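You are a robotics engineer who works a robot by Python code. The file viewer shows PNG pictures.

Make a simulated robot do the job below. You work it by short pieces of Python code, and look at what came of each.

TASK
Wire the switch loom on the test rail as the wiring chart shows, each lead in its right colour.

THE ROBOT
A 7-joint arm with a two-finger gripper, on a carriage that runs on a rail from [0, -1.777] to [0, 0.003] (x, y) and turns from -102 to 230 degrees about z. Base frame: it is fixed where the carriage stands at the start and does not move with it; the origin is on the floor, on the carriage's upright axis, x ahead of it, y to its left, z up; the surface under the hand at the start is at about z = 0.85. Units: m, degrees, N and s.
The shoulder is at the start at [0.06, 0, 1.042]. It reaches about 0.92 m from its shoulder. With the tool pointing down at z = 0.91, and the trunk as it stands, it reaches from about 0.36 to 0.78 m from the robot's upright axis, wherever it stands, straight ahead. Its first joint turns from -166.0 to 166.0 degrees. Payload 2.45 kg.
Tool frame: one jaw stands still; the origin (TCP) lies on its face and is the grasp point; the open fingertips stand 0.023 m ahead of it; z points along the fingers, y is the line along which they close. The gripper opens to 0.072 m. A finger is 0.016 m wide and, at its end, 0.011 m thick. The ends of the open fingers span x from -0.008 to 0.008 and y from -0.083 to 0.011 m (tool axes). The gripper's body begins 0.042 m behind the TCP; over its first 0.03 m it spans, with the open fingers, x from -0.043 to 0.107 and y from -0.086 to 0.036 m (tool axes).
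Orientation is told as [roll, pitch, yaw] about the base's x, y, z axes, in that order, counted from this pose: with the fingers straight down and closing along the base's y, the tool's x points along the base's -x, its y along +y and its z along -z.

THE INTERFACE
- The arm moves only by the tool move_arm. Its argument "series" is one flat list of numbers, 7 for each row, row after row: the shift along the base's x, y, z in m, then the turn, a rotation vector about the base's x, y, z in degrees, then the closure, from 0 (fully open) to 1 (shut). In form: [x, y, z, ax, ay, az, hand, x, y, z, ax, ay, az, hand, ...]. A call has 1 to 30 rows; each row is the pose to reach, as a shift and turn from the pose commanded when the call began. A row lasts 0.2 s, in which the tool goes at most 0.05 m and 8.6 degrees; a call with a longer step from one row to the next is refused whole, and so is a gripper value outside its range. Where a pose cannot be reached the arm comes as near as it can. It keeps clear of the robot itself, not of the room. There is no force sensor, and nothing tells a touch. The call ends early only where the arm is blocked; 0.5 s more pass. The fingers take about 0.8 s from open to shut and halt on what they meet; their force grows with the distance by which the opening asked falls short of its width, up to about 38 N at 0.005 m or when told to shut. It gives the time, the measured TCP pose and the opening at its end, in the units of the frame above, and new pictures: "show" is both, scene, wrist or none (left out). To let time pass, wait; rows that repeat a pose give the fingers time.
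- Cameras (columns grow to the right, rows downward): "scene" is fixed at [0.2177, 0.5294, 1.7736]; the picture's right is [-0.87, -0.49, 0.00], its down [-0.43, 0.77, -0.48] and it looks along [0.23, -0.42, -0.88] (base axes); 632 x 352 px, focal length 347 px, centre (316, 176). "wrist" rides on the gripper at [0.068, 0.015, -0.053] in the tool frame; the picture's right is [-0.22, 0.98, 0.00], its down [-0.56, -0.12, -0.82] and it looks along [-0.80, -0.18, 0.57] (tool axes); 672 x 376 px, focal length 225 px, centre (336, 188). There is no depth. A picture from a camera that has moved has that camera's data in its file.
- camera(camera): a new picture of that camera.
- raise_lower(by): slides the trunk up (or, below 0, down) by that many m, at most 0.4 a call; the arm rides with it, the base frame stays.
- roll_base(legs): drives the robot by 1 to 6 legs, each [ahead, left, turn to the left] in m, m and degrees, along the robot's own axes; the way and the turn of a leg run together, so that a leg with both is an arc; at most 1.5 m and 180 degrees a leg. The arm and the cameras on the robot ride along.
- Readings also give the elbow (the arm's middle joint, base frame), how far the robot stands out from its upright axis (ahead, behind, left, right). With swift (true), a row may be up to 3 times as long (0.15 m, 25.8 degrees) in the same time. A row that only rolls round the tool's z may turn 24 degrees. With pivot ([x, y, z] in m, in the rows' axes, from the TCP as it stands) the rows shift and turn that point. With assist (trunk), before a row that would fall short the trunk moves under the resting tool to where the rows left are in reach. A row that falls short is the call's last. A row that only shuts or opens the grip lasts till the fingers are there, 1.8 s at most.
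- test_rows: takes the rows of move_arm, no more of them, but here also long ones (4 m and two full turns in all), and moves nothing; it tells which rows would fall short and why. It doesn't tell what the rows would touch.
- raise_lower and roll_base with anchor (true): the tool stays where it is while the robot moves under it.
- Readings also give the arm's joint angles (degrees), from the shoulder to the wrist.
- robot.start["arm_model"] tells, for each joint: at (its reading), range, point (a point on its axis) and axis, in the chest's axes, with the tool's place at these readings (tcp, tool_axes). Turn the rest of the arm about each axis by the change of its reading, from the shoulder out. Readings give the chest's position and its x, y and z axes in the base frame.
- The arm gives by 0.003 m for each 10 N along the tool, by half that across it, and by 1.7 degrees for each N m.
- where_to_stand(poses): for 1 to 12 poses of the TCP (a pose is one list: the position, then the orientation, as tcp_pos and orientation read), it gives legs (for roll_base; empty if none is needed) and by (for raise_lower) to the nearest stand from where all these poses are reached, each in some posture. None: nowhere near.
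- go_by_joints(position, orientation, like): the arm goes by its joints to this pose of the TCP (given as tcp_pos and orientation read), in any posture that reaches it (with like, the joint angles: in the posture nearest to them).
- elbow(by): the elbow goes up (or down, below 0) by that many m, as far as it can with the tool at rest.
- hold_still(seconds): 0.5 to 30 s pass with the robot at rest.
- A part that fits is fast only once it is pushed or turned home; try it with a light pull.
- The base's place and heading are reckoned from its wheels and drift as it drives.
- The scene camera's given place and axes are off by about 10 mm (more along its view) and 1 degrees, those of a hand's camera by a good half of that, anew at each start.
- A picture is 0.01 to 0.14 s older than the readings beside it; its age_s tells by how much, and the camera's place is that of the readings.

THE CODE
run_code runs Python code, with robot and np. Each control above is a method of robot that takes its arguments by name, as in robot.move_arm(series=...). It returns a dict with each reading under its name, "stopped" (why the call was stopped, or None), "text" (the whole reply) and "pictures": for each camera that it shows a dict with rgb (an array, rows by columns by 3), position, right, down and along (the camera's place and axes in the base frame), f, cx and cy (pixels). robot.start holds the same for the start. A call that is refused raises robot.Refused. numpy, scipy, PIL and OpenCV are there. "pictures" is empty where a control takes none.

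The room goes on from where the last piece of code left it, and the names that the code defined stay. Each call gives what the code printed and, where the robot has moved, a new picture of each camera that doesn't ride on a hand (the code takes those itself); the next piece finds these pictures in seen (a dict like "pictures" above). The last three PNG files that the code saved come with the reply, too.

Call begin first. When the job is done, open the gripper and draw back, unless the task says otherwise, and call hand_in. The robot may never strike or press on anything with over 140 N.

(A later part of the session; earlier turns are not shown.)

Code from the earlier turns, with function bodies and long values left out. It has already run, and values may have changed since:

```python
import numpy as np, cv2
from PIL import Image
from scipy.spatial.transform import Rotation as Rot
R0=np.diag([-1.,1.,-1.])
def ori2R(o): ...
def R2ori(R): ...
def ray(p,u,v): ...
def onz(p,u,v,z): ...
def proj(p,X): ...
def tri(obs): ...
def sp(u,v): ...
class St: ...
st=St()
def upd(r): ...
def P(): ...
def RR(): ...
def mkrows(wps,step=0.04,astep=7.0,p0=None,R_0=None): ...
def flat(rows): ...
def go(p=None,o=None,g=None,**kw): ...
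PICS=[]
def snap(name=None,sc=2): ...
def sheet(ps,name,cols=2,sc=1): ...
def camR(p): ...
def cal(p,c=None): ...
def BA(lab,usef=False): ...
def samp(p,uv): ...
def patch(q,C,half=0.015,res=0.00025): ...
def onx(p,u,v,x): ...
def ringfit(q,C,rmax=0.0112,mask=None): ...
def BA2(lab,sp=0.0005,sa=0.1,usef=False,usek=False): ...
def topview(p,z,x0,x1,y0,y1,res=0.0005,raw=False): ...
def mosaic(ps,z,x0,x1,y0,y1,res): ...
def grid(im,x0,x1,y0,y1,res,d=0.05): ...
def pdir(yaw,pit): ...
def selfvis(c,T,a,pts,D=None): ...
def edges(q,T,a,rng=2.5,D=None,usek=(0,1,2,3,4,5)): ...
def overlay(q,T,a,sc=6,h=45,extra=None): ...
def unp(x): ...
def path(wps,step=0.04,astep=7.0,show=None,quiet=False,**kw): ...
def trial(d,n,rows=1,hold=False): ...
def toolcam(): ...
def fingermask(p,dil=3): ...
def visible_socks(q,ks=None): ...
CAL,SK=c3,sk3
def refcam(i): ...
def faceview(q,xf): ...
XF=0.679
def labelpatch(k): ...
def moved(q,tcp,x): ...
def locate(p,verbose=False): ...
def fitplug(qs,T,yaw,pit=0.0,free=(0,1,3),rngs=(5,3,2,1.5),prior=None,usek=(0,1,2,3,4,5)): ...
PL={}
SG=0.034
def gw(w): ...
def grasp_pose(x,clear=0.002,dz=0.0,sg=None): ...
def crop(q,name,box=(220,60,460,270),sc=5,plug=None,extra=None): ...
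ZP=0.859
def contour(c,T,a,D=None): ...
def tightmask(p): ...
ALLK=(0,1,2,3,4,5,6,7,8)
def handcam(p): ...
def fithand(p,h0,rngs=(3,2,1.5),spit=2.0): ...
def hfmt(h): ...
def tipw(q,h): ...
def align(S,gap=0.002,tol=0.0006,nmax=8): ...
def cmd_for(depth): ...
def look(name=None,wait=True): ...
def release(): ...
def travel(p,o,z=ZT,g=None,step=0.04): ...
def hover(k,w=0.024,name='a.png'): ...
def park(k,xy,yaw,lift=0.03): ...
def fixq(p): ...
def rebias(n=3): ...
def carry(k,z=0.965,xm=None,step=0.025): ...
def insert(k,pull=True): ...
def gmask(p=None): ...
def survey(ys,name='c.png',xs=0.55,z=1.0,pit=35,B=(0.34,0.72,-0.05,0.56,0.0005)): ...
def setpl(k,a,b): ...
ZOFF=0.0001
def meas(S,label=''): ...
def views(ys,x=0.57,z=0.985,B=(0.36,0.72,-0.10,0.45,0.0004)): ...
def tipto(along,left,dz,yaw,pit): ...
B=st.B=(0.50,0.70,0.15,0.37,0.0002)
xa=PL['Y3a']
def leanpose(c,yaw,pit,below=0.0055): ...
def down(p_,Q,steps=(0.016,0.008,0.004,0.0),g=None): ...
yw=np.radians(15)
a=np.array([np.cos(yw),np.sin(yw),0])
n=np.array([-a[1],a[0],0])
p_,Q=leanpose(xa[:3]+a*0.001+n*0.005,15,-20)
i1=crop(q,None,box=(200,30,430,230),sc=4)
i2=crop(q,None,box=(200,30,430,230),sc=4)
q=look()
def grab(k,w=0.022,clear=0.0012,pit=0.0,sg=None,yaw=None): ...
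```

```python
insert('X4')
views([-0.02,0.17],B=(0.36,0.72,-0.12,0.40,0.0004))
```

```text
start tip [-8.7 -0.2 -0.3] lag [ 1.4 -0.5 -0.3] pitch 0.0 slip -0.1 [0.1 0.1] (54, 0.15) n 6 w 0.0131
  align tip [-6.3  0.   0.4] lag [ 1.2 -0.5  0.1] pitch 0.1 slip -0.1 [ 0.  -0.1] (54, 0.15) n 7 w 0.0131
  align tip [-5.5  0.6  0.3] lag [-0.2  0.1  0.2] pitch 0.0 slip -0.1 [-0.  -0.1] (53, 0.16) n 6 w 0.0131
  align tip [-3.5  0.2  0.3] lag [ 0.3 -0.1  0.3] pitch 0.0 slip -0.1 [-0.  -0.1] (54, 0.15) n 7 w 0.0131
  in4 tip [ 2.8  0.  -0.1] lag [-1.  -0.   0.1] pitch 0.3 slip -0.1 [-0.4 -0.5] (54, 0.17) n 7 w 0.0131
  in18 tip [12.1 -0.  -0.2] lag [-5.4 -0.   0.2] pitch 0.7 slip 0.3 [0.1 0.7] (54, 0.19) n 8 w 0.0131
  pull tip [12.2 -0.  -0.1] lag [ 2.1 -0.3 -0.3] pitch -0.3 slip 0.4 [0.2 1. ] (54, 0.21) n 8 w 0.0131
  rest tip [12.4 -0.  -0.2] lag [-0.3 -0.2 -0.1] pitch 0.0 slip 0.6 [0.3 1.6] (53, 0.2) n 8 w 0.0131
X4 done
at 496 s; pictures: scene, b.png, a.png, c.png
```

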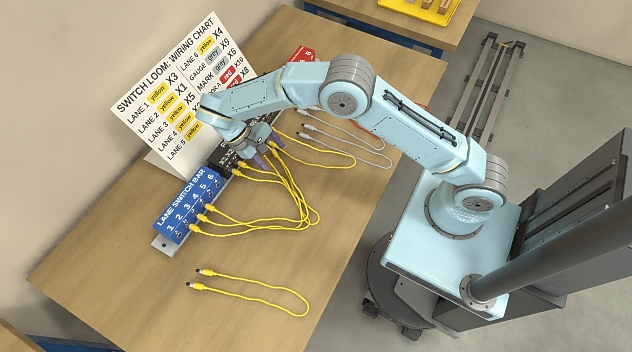

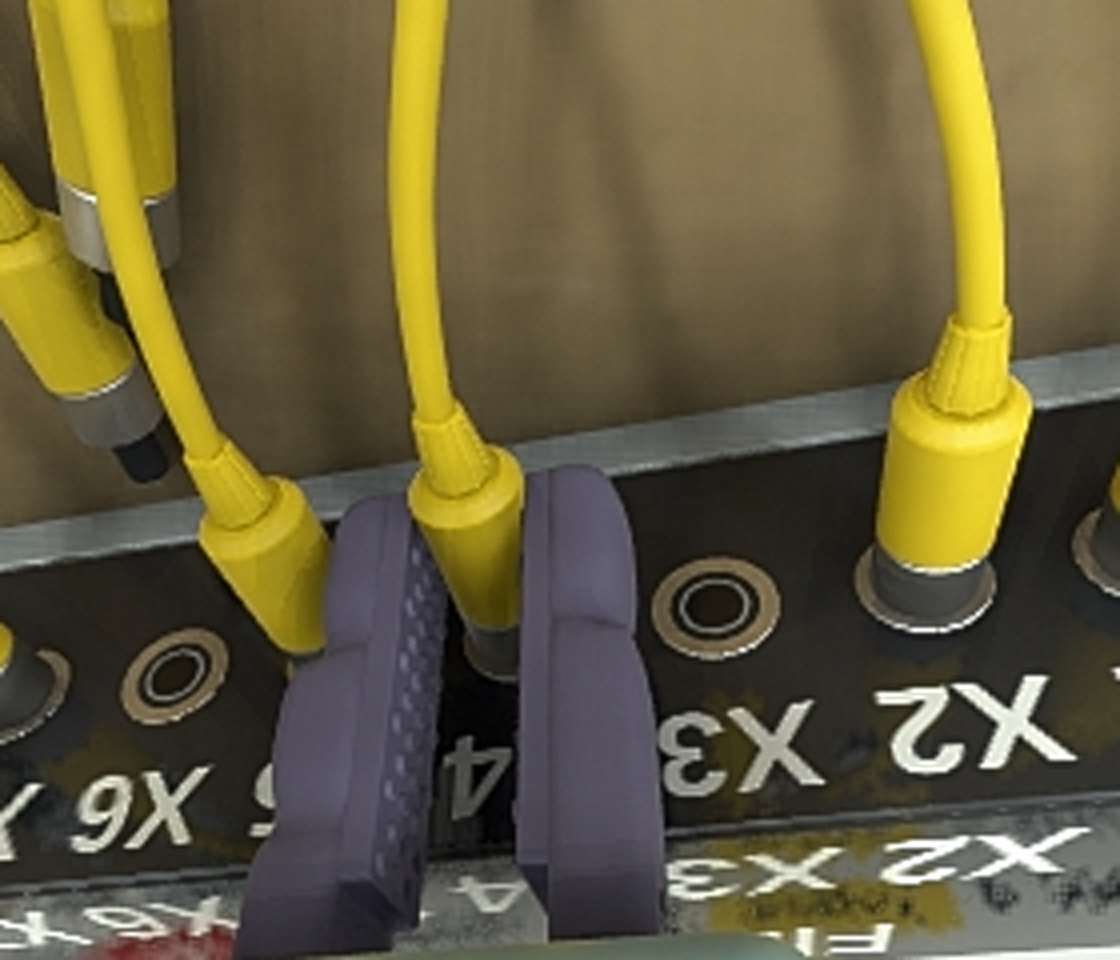

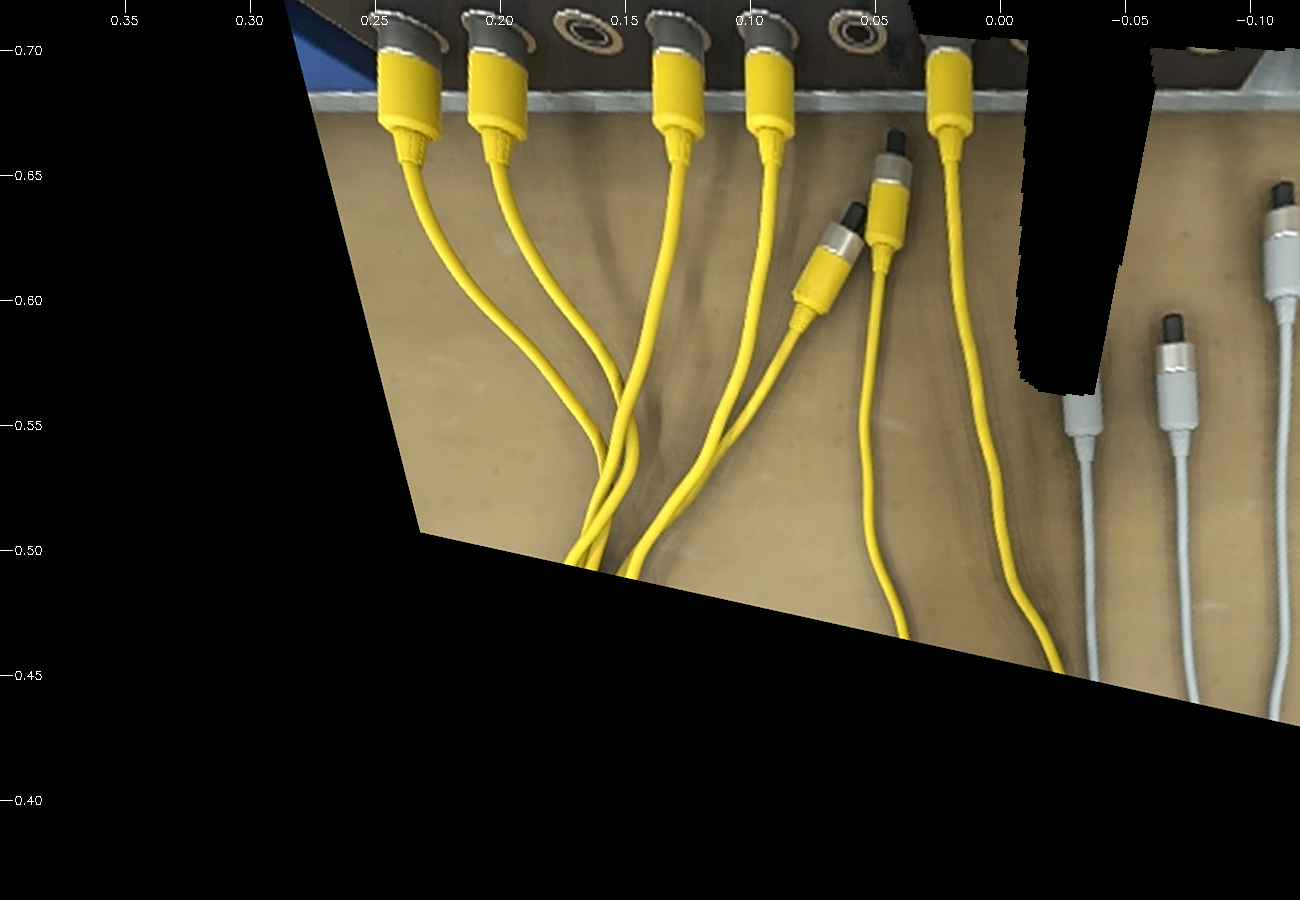

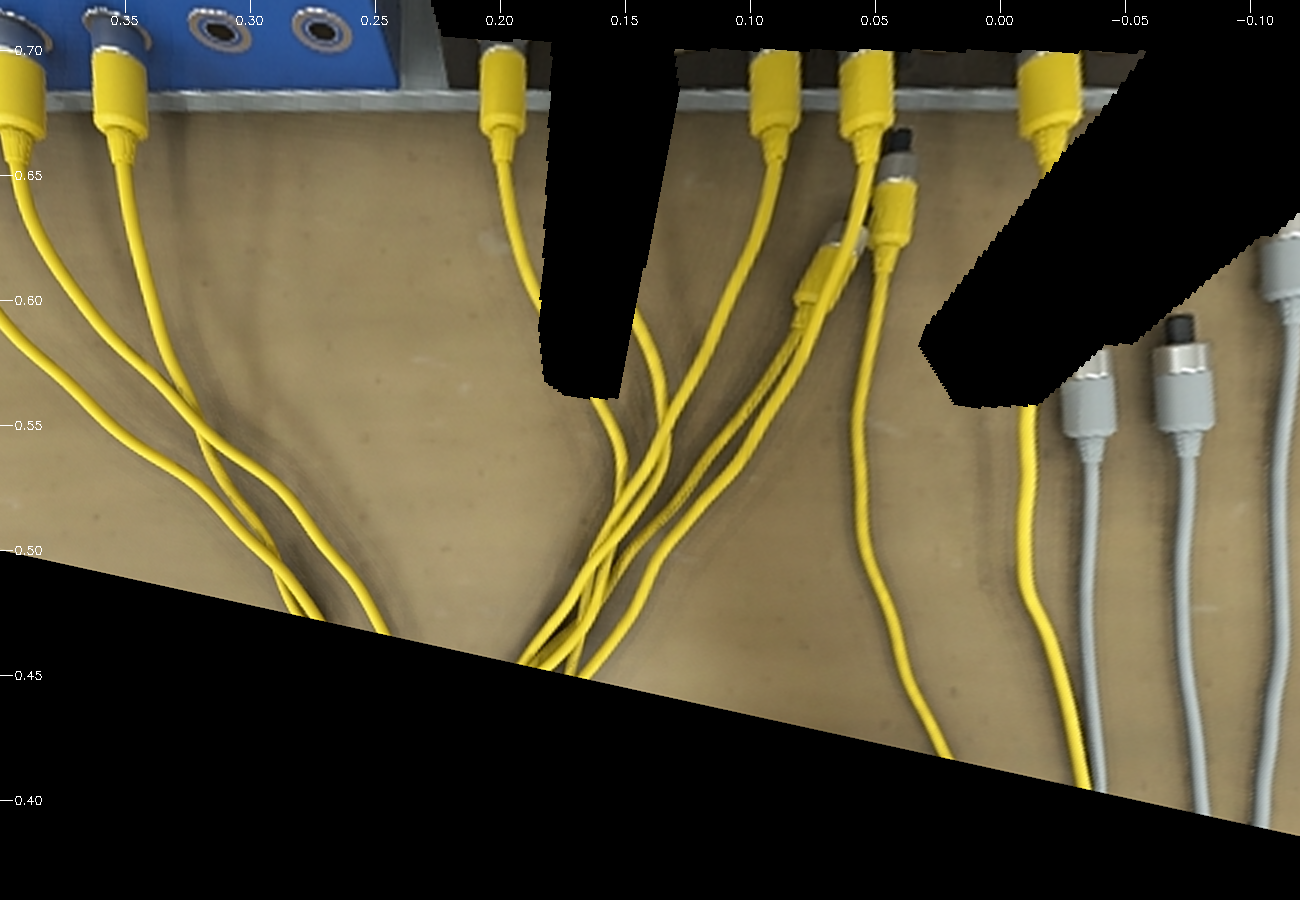

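```python
stps=list(st.ps); stB=st.B
go([0.47,0.17,0.99],[0,45,0],quiet=True); q=look('a.png')
B2=(0.28,0.58,0.0,0.40,0.0003)
Image.fromarray(grid(mosaic([PICS[q['id']]],0.856,*B2),*B2)).save('c.png')
```

```text
at 498 s; pictures: scene, a.png, c.png
```

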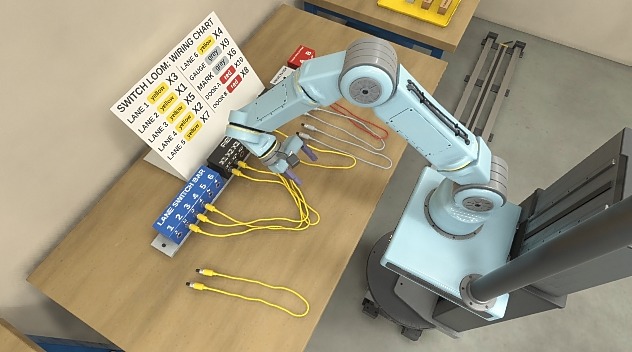

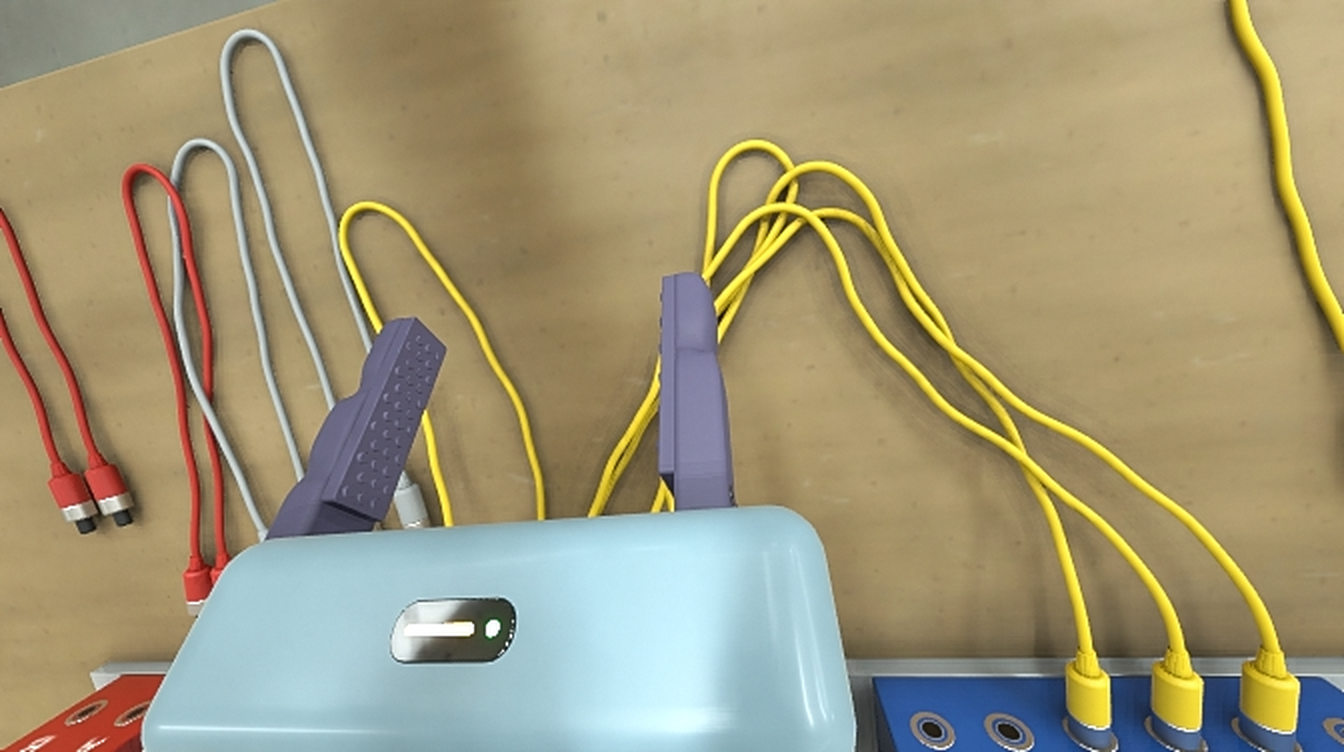

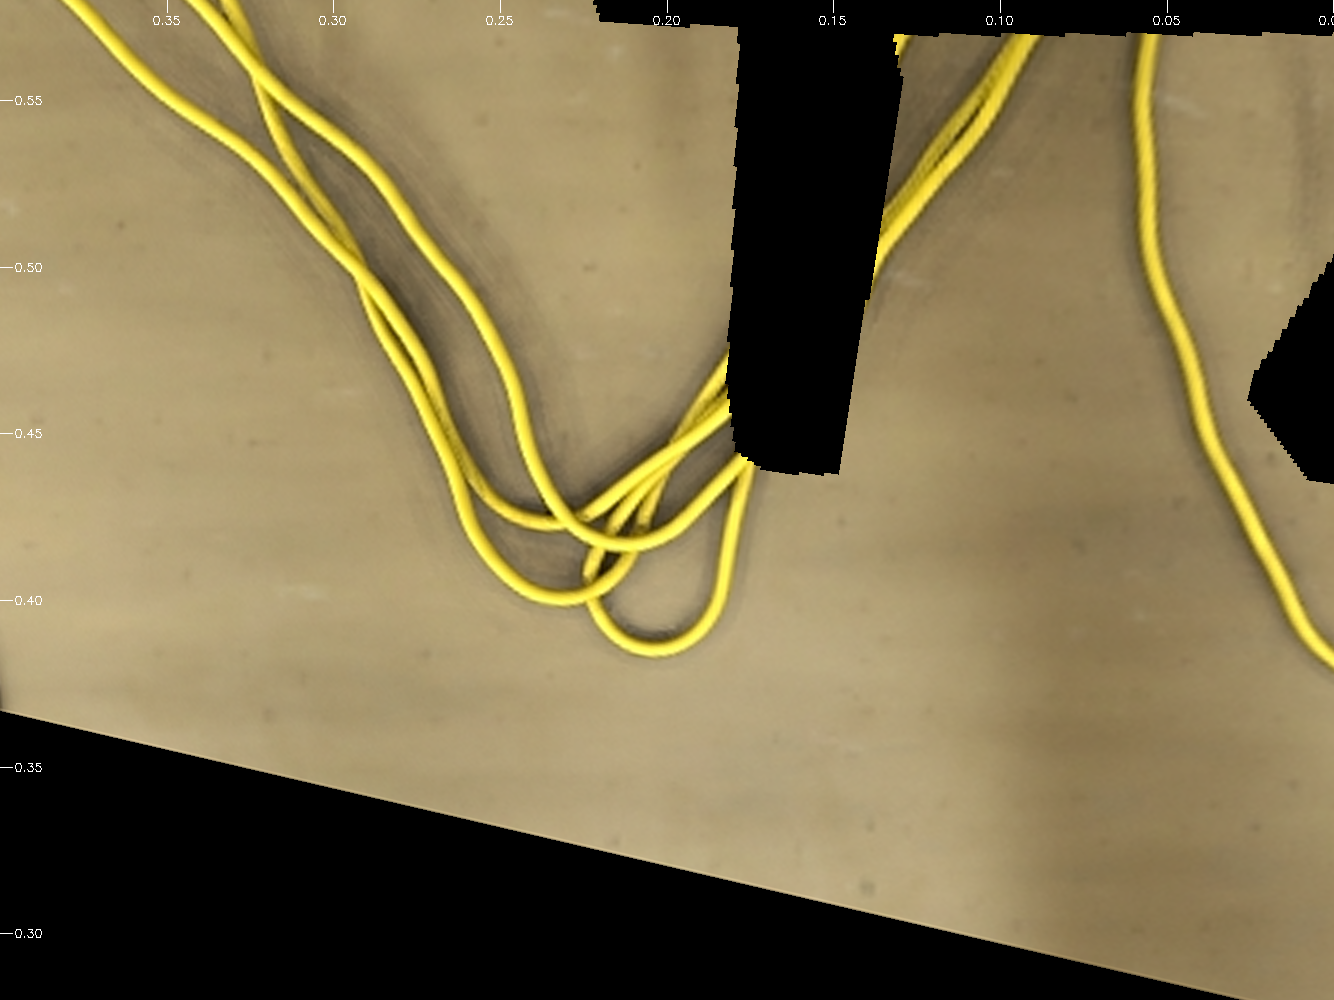

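```python
st.ps=stps[:1]; st.B=stB
setpl('Y3a',(858,204),(806,306)); setpl('Y6a',(897,131),(883,245))
x=PL['Y3a']; a=pdir(x[3],0); n=np.array([-a[1],a[0],0]); yd=np.degrees(x[3])
pg,Q=leanpose(x[:3]-a*0.036+n*(0.0075+0.001),yd,0,below=0.0047)
go([0.55,0.08,0.98],[0,0,-10],g=gw(0.019),quiet=True)
go(pg-n*0.023+[0,0,0.07],Q,quiet=True); go(pg-n*0.023+[0,0,0.045],Q,quiet=True,step=0.012)
q=look(); i1=crop(q,None,box=(230,30,430,230),sc=4,plug=x)
go(pg-n*0.023+[0,0,0.0145],Q,step=0.006)
q=look(); i2=crop(q,None,box=(230,30,430,230),sc=4,plug=x); print((q['ttcp']-st.cp)*1000,q['n'])
Image.fromarray(np.hstack([i1,i2])).save('a.png')
```

```text
Y3a [0.6369 0.0563] -28.6 (104, 0.15)
Y6a [0.6664 0.0418] -7.5 (101, 0.12)
at [0.5976 0.0594 0.8917] [-0.3, 0.1, -28.4] w 0.0195 err [-0.7 -1.4 -0.1]
[-1.0417 -0.6345  0.5747] 4
at 504 s; pictures: scene, a.png
```

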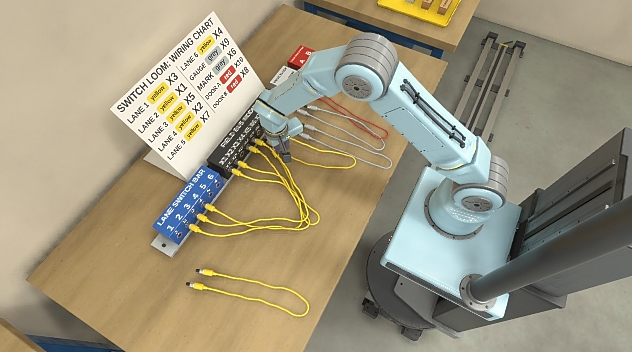

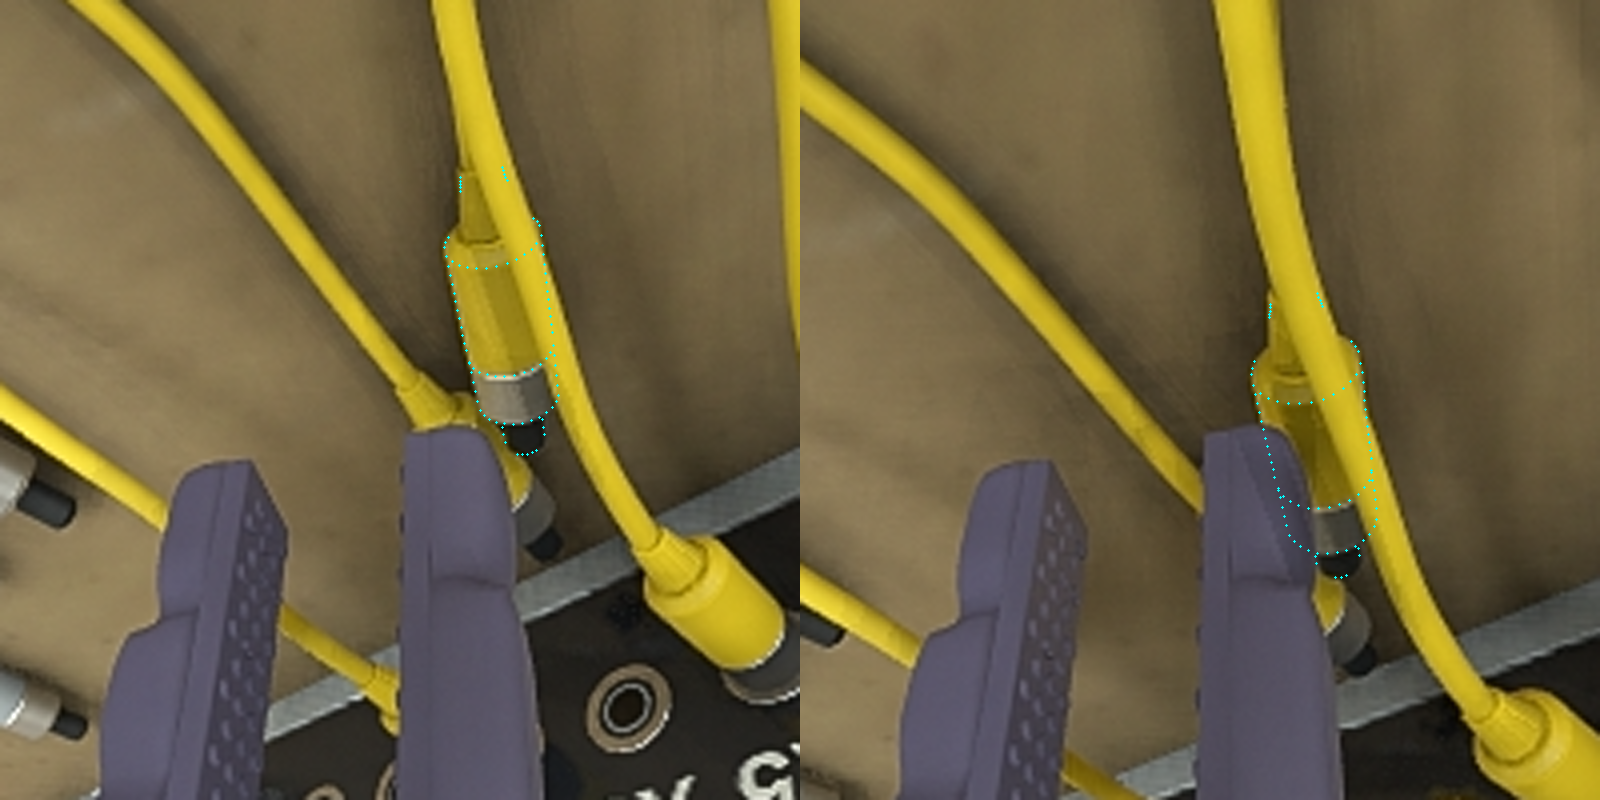

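```python
go(pg+[0,0,0.0145],Q,step=0.004)
q=look(); i1=crop(q,'a.png',box=(230,30,430,230),sc=5,plug=x); print((q['ttcp']-st.cp)*1000,q['n'])
x2,f=fitplug([q],x[:3],x[3],usek=ALLK,rngs=(3,2,1.5)); print(x2-x,f)
```

```text
at [0.607  0.0796 0.8919] [-0.3, 0.1, -28.4] w 0.0195 err [-2.3 -1.3  0.1]
[-2.7211 -1.8186  0.0092] 4
[ 0.0002 -0.0002  0.      0.0064  0.    ] (60, 0.11)
at 506 s; pictures: scene, a.png
```

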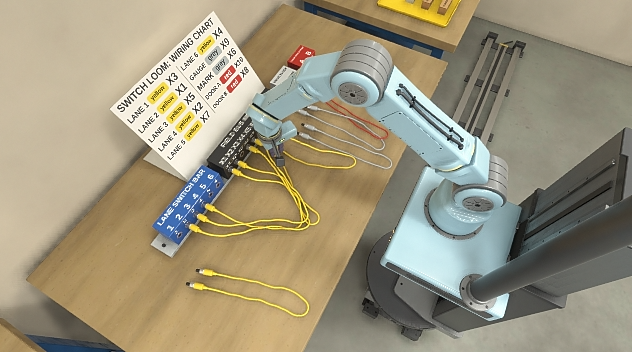

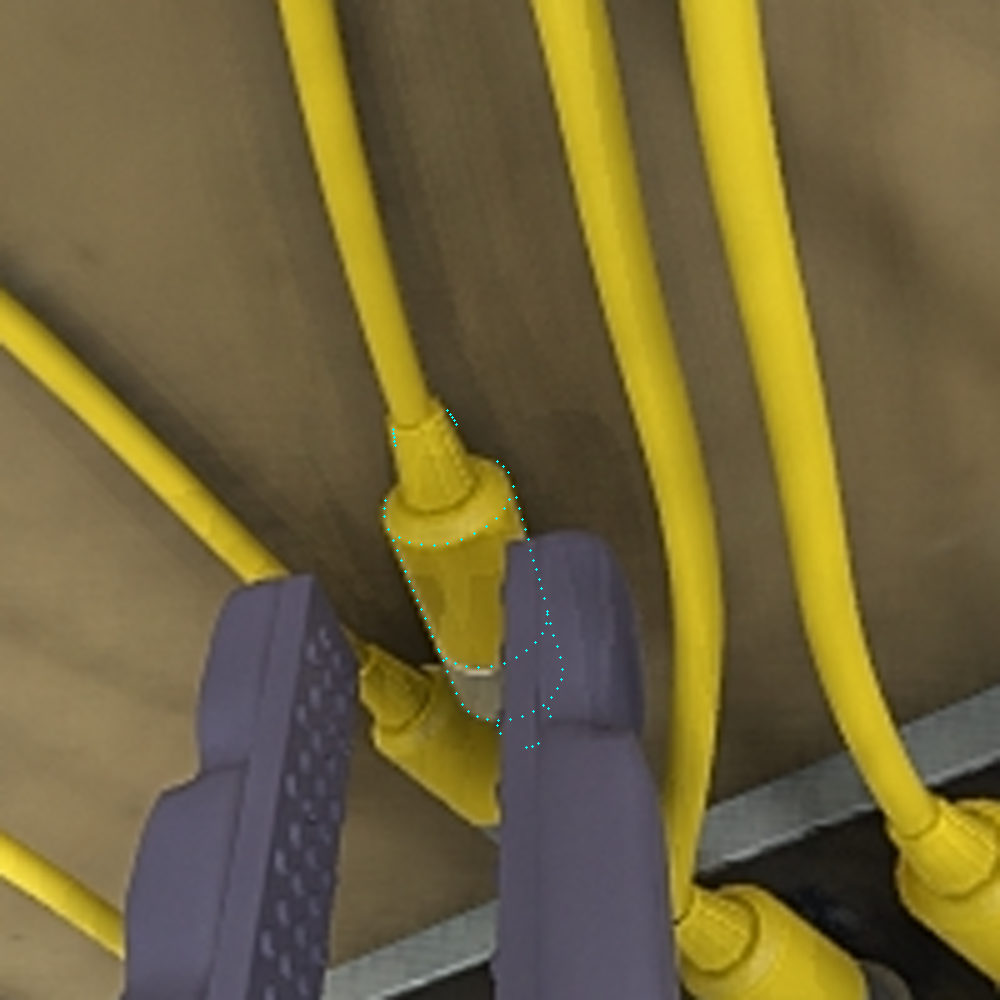

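```python
for d in (-0.004,-0.003):
    go(pg+a*d+[0,0,0.0145]-n*0.0005,Q,step=0.004,quiet=True)
    q=look(); print('lag',((q['ttcp']-st.cp)*1000).round(1),R2ori(q['tR']).round(1),'plug in hand',(Rot.from_euler('z',-x[3]).apply(x2[:3]-q['ttcp'])*1000).round(1))
crop(q,'a.png',box=(230,30,430,230),sc=5,plug=x2);
```

```text
lag [-1.1 -1.2  0.4] [ -0.2  -0.1 -28.5] plug in hand [ 40.7  -6.5 -33.2]
lag [-0.9 -1.   0.4] [ -0.2   0.1 -28.3] plug in hand [ 39.6  -6.8 -33.2]
at 508 s; pictures: scene, a.png
```

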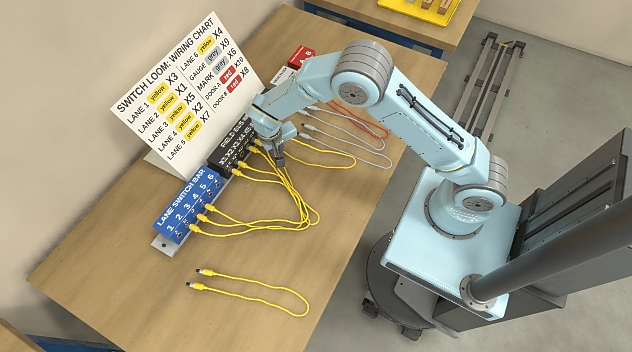

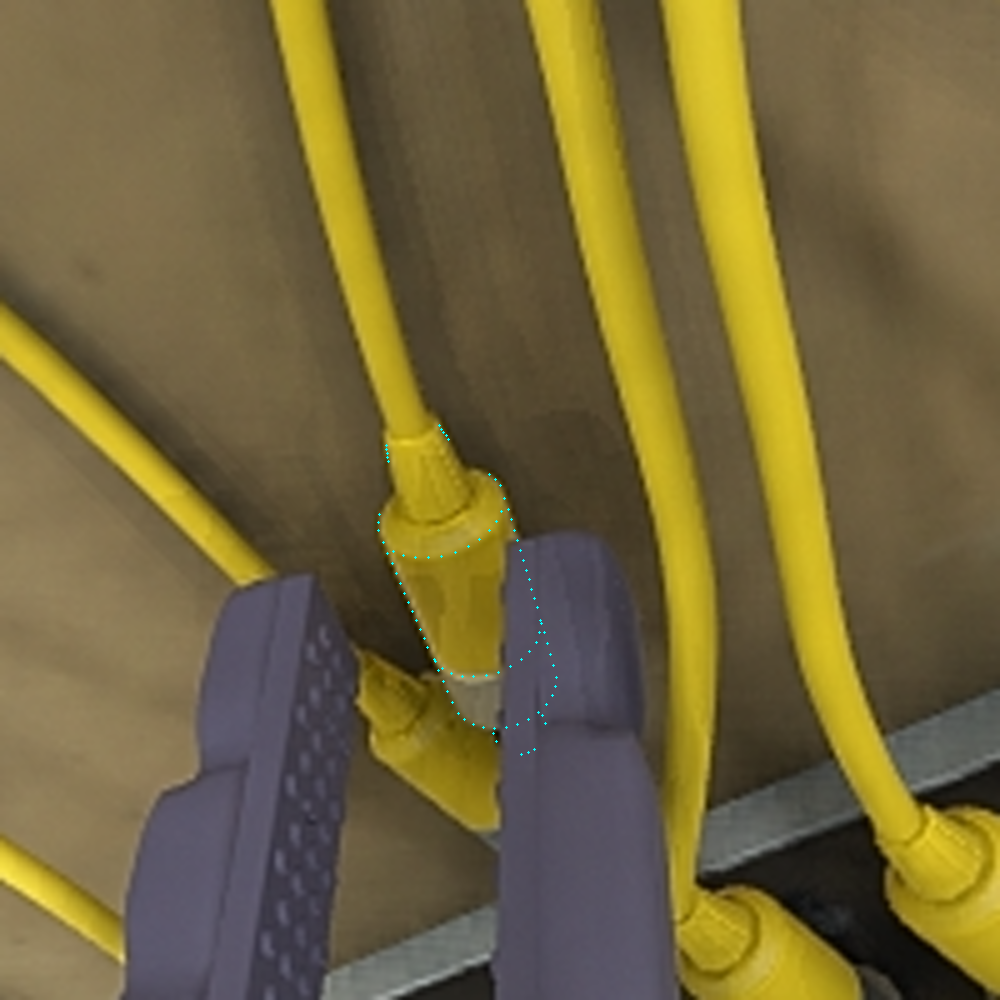

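```python
def close_measure(x,name='b.png'):
    go(g=1.0,quiet=True)
    q=look(); q['fm']=tightmask(q); Hh=q['tR']@R0
    a_=Hh@np.array([1.,0,0]); hh=Hh.T@(x[:3]-q['ttcp']); T=q['ttcp']+Hh@np.array([hh[0],-0.0053,hh[2]]); T[2]=ZP
    x3,f=fitplug([q],T,np.arctan2(a_[1],a_[0]),usek=ALLK,rngs=(3,2,1.5),free=(0,1))
    st.h=np.r_[Hh.T@(x3[:3]-q['ttcp']),0,0]; print(' held',hfmt(st.h),f,'w',st.r['grip_width']); crop(q,name,plug=x3)
for dz in (0.008,0.003,0.0):
    go(pg+a*-0.0035+[0,0,dz]+n*0.0005,Q,step=0.004,quiet=True)
    q=look(); lag=q['ttcp']-st.cp; print('lag',(lag*1000).round(1),R2ori(q['tR']).round(1),'plug in hand',(Rot.from_euler('z',-x[3]).apply(x2[:3]-q['ttcp'])*1000).round(1))
    if lag[2]>0.003: go(st.cp+[0,0,0.008]); raise RuntimeError('blocked')
x3_,f=fitplug([q],x2[:3],x2[3],usek=ALLK,rngs=(3,2,1.5)); print(x3_-x2,f)
crop(q,'a.png',box=(230,30,430,230),sc=5,plug=x3_);
close_measure(x3_)
```

```text
lag [-0.2 -0.1  0.1] [ -0.2   0.1 -28.6] plug in hand [ 39.9  -8.8 -26.4]
lag [-0.5  0.   0.2] [ -0.2   0.1 -28.5] plug in hand [ 40.2  -8.8 -21.5]
lag [-0.6 -0.5  0.5] [ -0.2   0.  -28.5] plug in hand [ 40.1  -8.3 -18.8]
[ 0.0001 -0.0001  0.     -0.0032  0.    ] (55, 0.12)
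 held tip [ 40.7  -5.5 -18.2] mm yaw 0.0 pit 0.0 (46, 0.38) w 0.0137
at 513 s; pictures: scene, a.png, b.png
```

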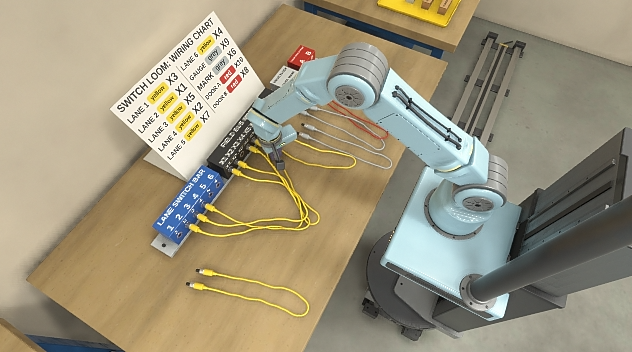

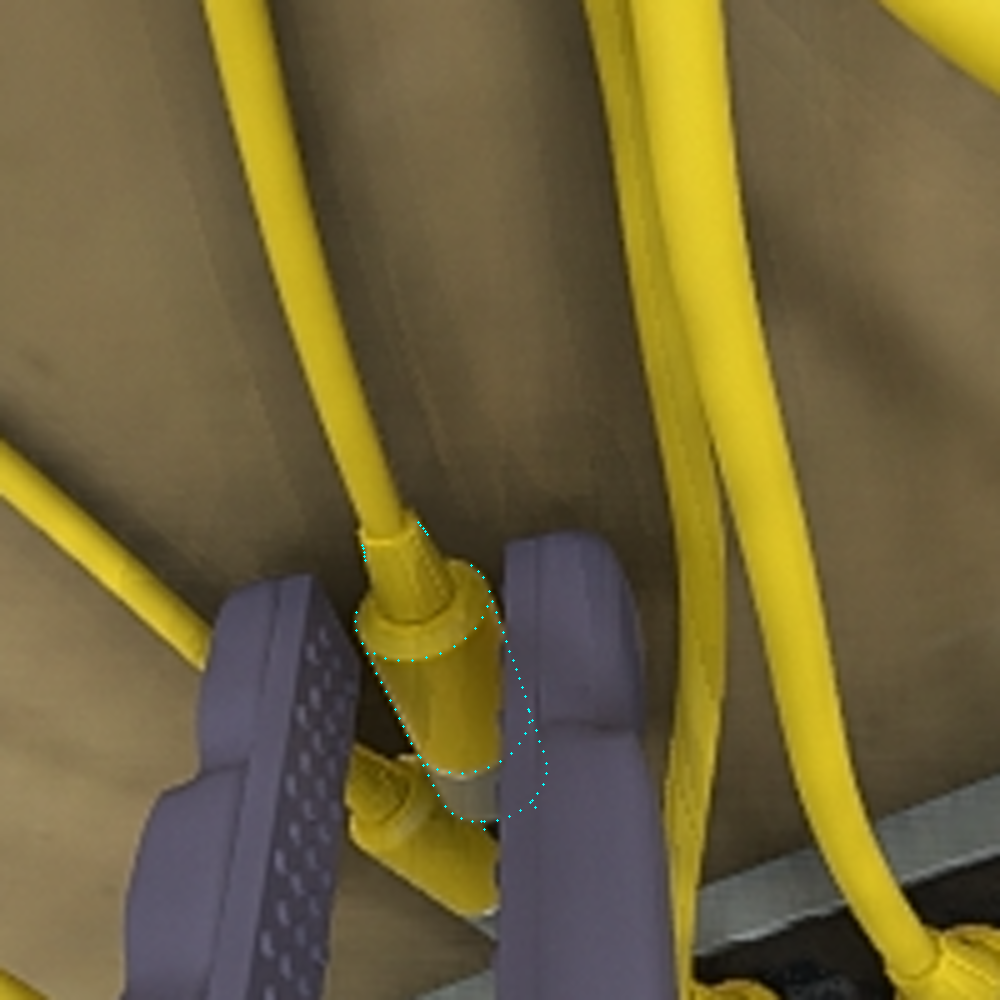

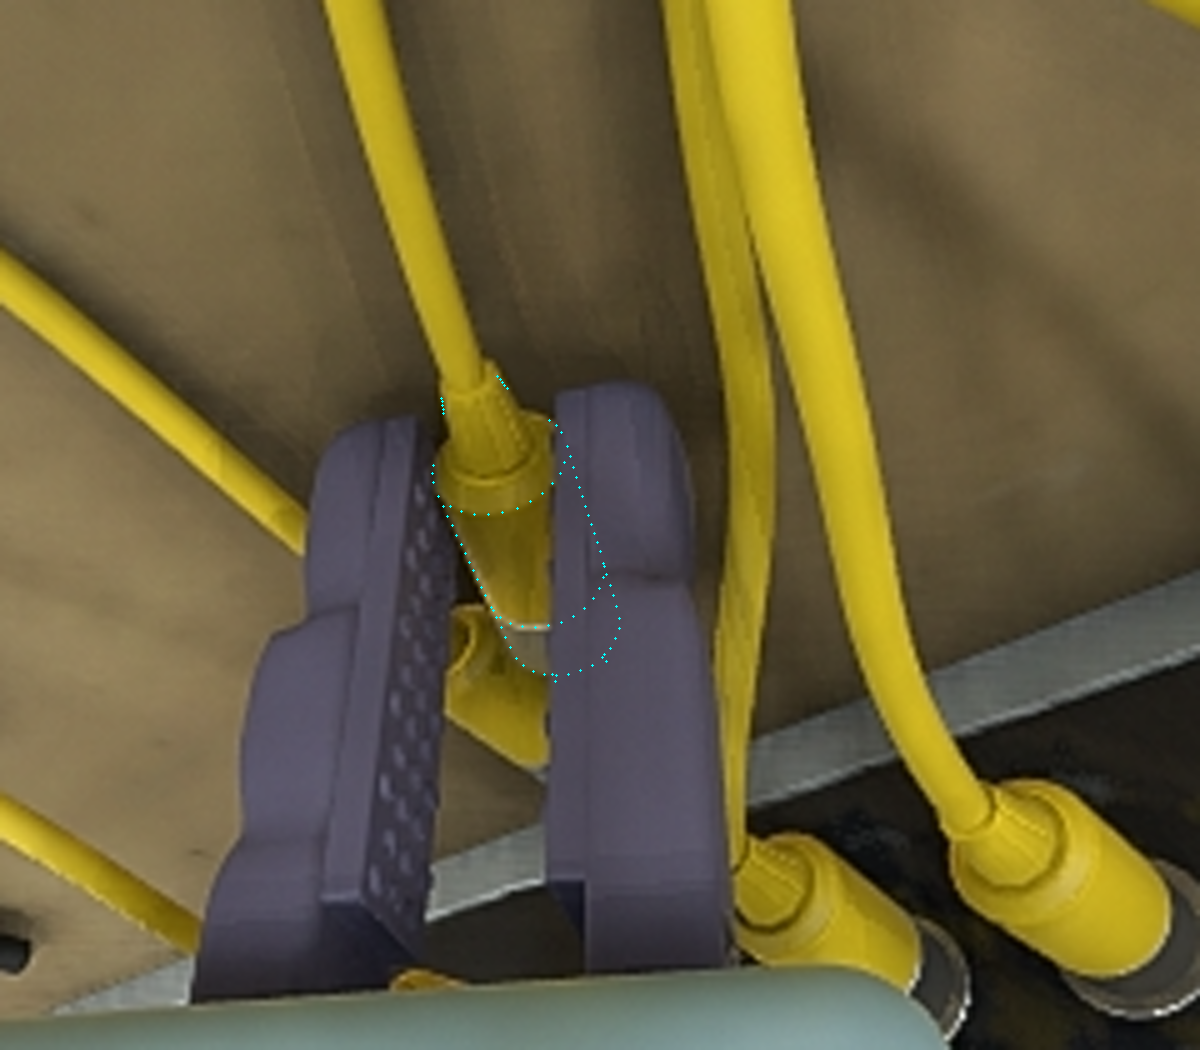

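```python
go(st.cp+[0,0,0.014]-a*0.003,step=0.005,quiet=True); go(st.cp-n*0.022+[0,0,0.006],step=0.006,quiet=True)
go([0.585,0.062,0.955],step=0.012,quiet=True)
def scn(box=(150,100,380,310),sc=4):
    r=robot.camera(camera='scene'); return cv2.resize(r['pictures']['scene']['rgb'][box[1]:box[3],box[0]:box[2]],None,fx=sc,fy=sc,interpolation=cv2.INTER_CUBIC)
go([0.58,0.16,0.955],[0,0,-5],step=0.012); i1=scn(); q=look('a.png')
go([0.585,0.262,0.955],[0,0,0],step=0.012); i2=scn(); q=look('c.png')
h,f,qh=fithand(q,st.h,spit=2); print(hfmt(st.h),'->',hfmt(h),f,st.r['grip_width'])
Image.fromarray(np.hstack([i1,i2])).save('b.png')
```

```text
at [0.5803 0.16   0.9554] [-0.3, 0.0, -5.0] w 0.0137 err [0.3 0.  0.4]
at [0.5867 0.2617 0.9556] [0.1, -0.1, 0.1] w 0.0137 err [ 1.7 -0.3  0.6]
tip [ 40.7  -5.5 -18.2] mm yaw 0.0 pit 0.0 -> tip [ 41.5  -6.6 -18.9] mm yaw -1.2 pit 0.2 (47, 0.1) 0.0137
at 522 s; pictures: scene, a.png, c.png, b.png
```

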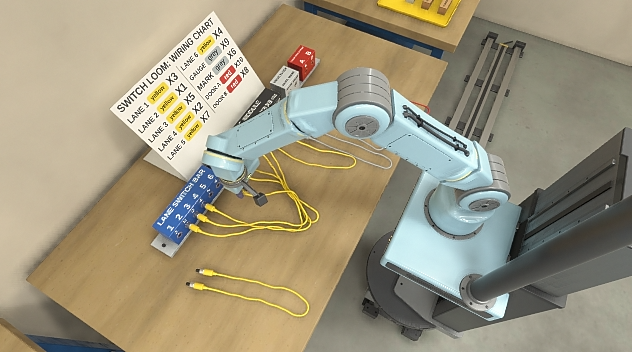

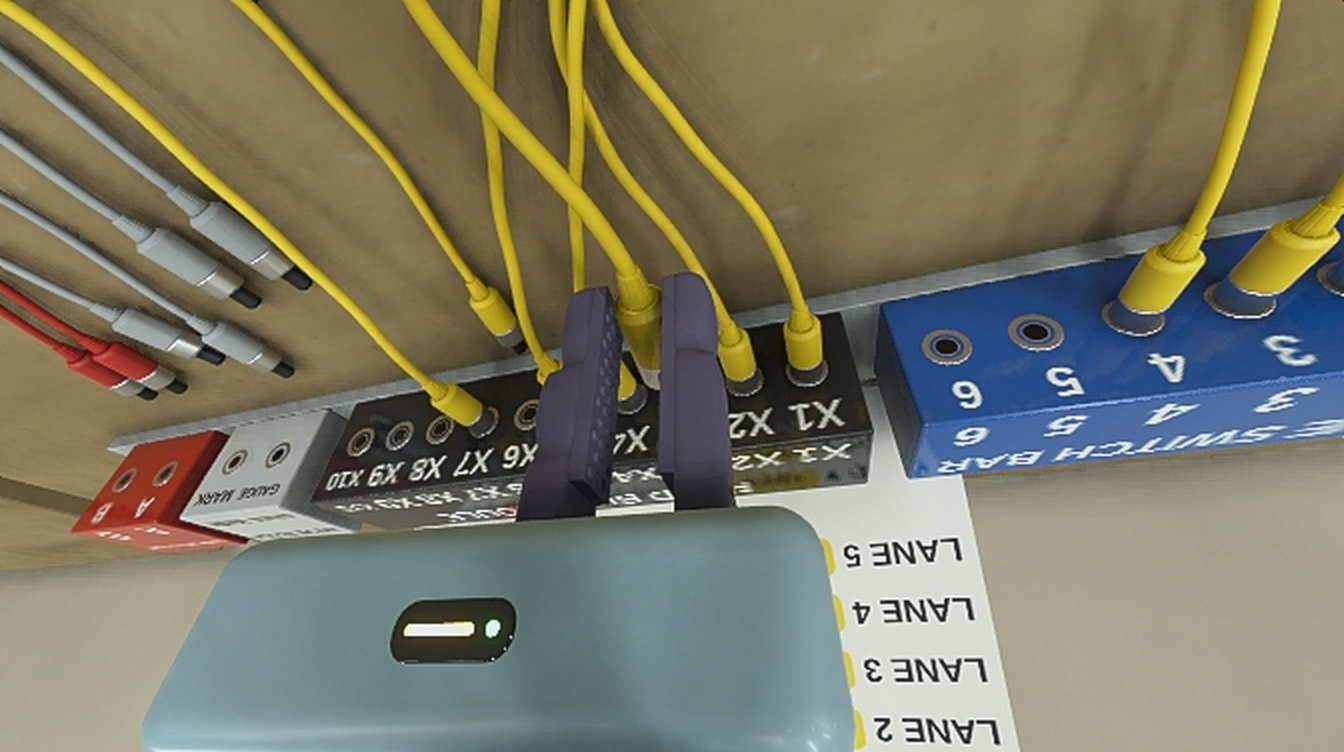

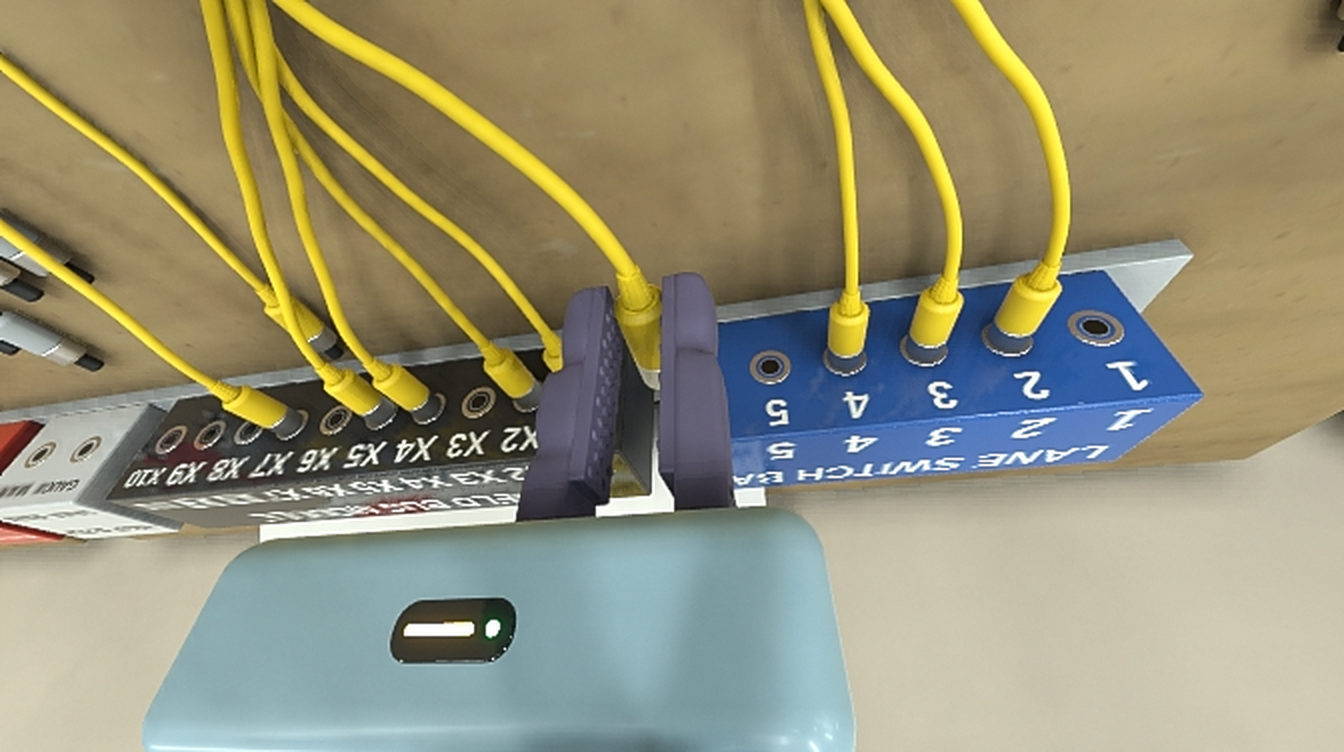

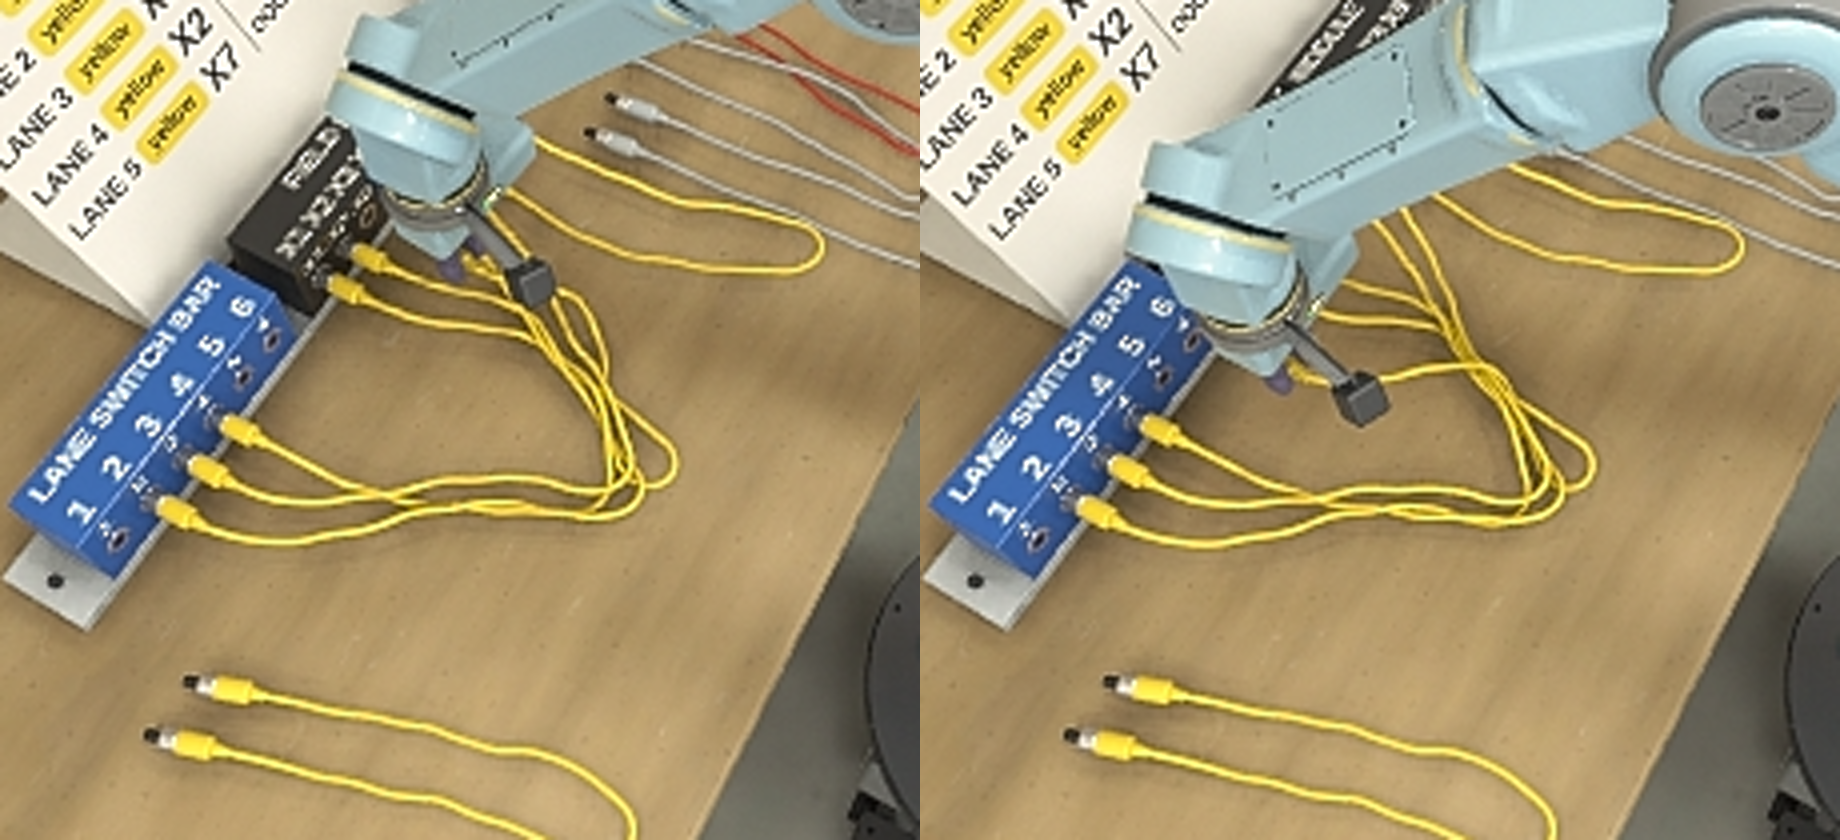

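```python
st.hy=-0.0054
def meas(S,label=''):
    q=look(); h,f,qh=fithand(q,st.h,rngs=(2.5,1.5),spit=0.7); st.qh=qh; st.hm=h; st.f=f
    v=st.h[:3]-[SG,0,0]-qh['position']; v/=np.linalg.norm(v)
    d=(h[:3]-pdir(h[3],h[4])*SG)-(st.h[:3]-[SG,0,0]); d=d-(d@v)*v
    u=np.array([1.,0,0])-v[0]*v; sx=(d@u)/(u@u); st.slip=sx
    hh=np.array([st.h[0]+sx,st.hy,st.h[2]])
    e=q['ttcp']+q['tR']@R0@hh-np.array([XF,S[1],S[2]+ZOFF])
    print(' ',label,'tip',(e*1000).round(1),'lag',((q['ttcp']-st.cp)*1000).round(1),'pitch',R2ori(q['tR'])[1].round(1),'slip',round(sx*1000,1),np.degrees(h[3:]).round(1),f,'n',q['n'],'w',st.r['grip_width'])
    return e
st.hy=-0.0060
S=SK['L6']; tgt=np.array([XF-0.011,S[1],S[2]+ZOFF])-st.h[:3]
go([tgt[0],tgt[1],0.935],step=0.01,quiet=True); go(tgt,step=0.008,quiet=True)
insert('L6'); st.hy=-0.0054
views([-0.02],B=(0.40,0.72,-0.15,0.25,0.0003))
```

```text
start tip [-11.6  -0.2  -0.8] lag [-1.   0.3 -0.8] pitch -0.1 slip 0.4 [-0.3  1.2] (46, 0.18) n 7 w 0.0137
  align tip [-6.1  0.3  0.3] lag [-1.1  0.6 -0.6] pitch -0.1 slip 0.4 [-0.4  1.2] (46, 0.1) n 7 w 0.0137
  align tip [-3.9  0.4  0.1] lag [-0.9  0.8 -0.6] pitch -0.0 slip 0.4 [-0.4  1. ] (45, 0.12) n 7 w 0.0137
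  align tip [-3.3  0.9  0.1] lag [-1.1  1.5 -0.5] pitch 0.1 slip 0.3 [-0.5  0.8] (46, 0.15) n 7 w 0.0137
  in4 tip [ 3.4 -0.   0.4] lag [-2.1  1.  -0.2] pitch 0.0 slip 0.3 [-0.5  0.7] (46, 0.14) n 7 w 0.0137
  in18 tip [12.1 -0.2  0.2] lag [-6.6  0.8  0.1] pitch 0.7 slip 0.3 [-0.3  0.9] (46, 0.2) n 7 w 0.0137
  pull tip [12.2 -0.3  0.3] lag [ 0.9  0.3 -0.3] pitch -0.0 slip 0.4 [-0.   1.1] (46, 0.2) n 7 w 0.0131
  rest tip [12.1 -0.4  0.3] lag [-1.4  0.5 -0.1] pitch 0.4 slip 0.4 [-0.   0.8] (46, 0.17) n 7 w 0.013
L6 done
at 540 s; pictures: scene, b.png, a.png
```

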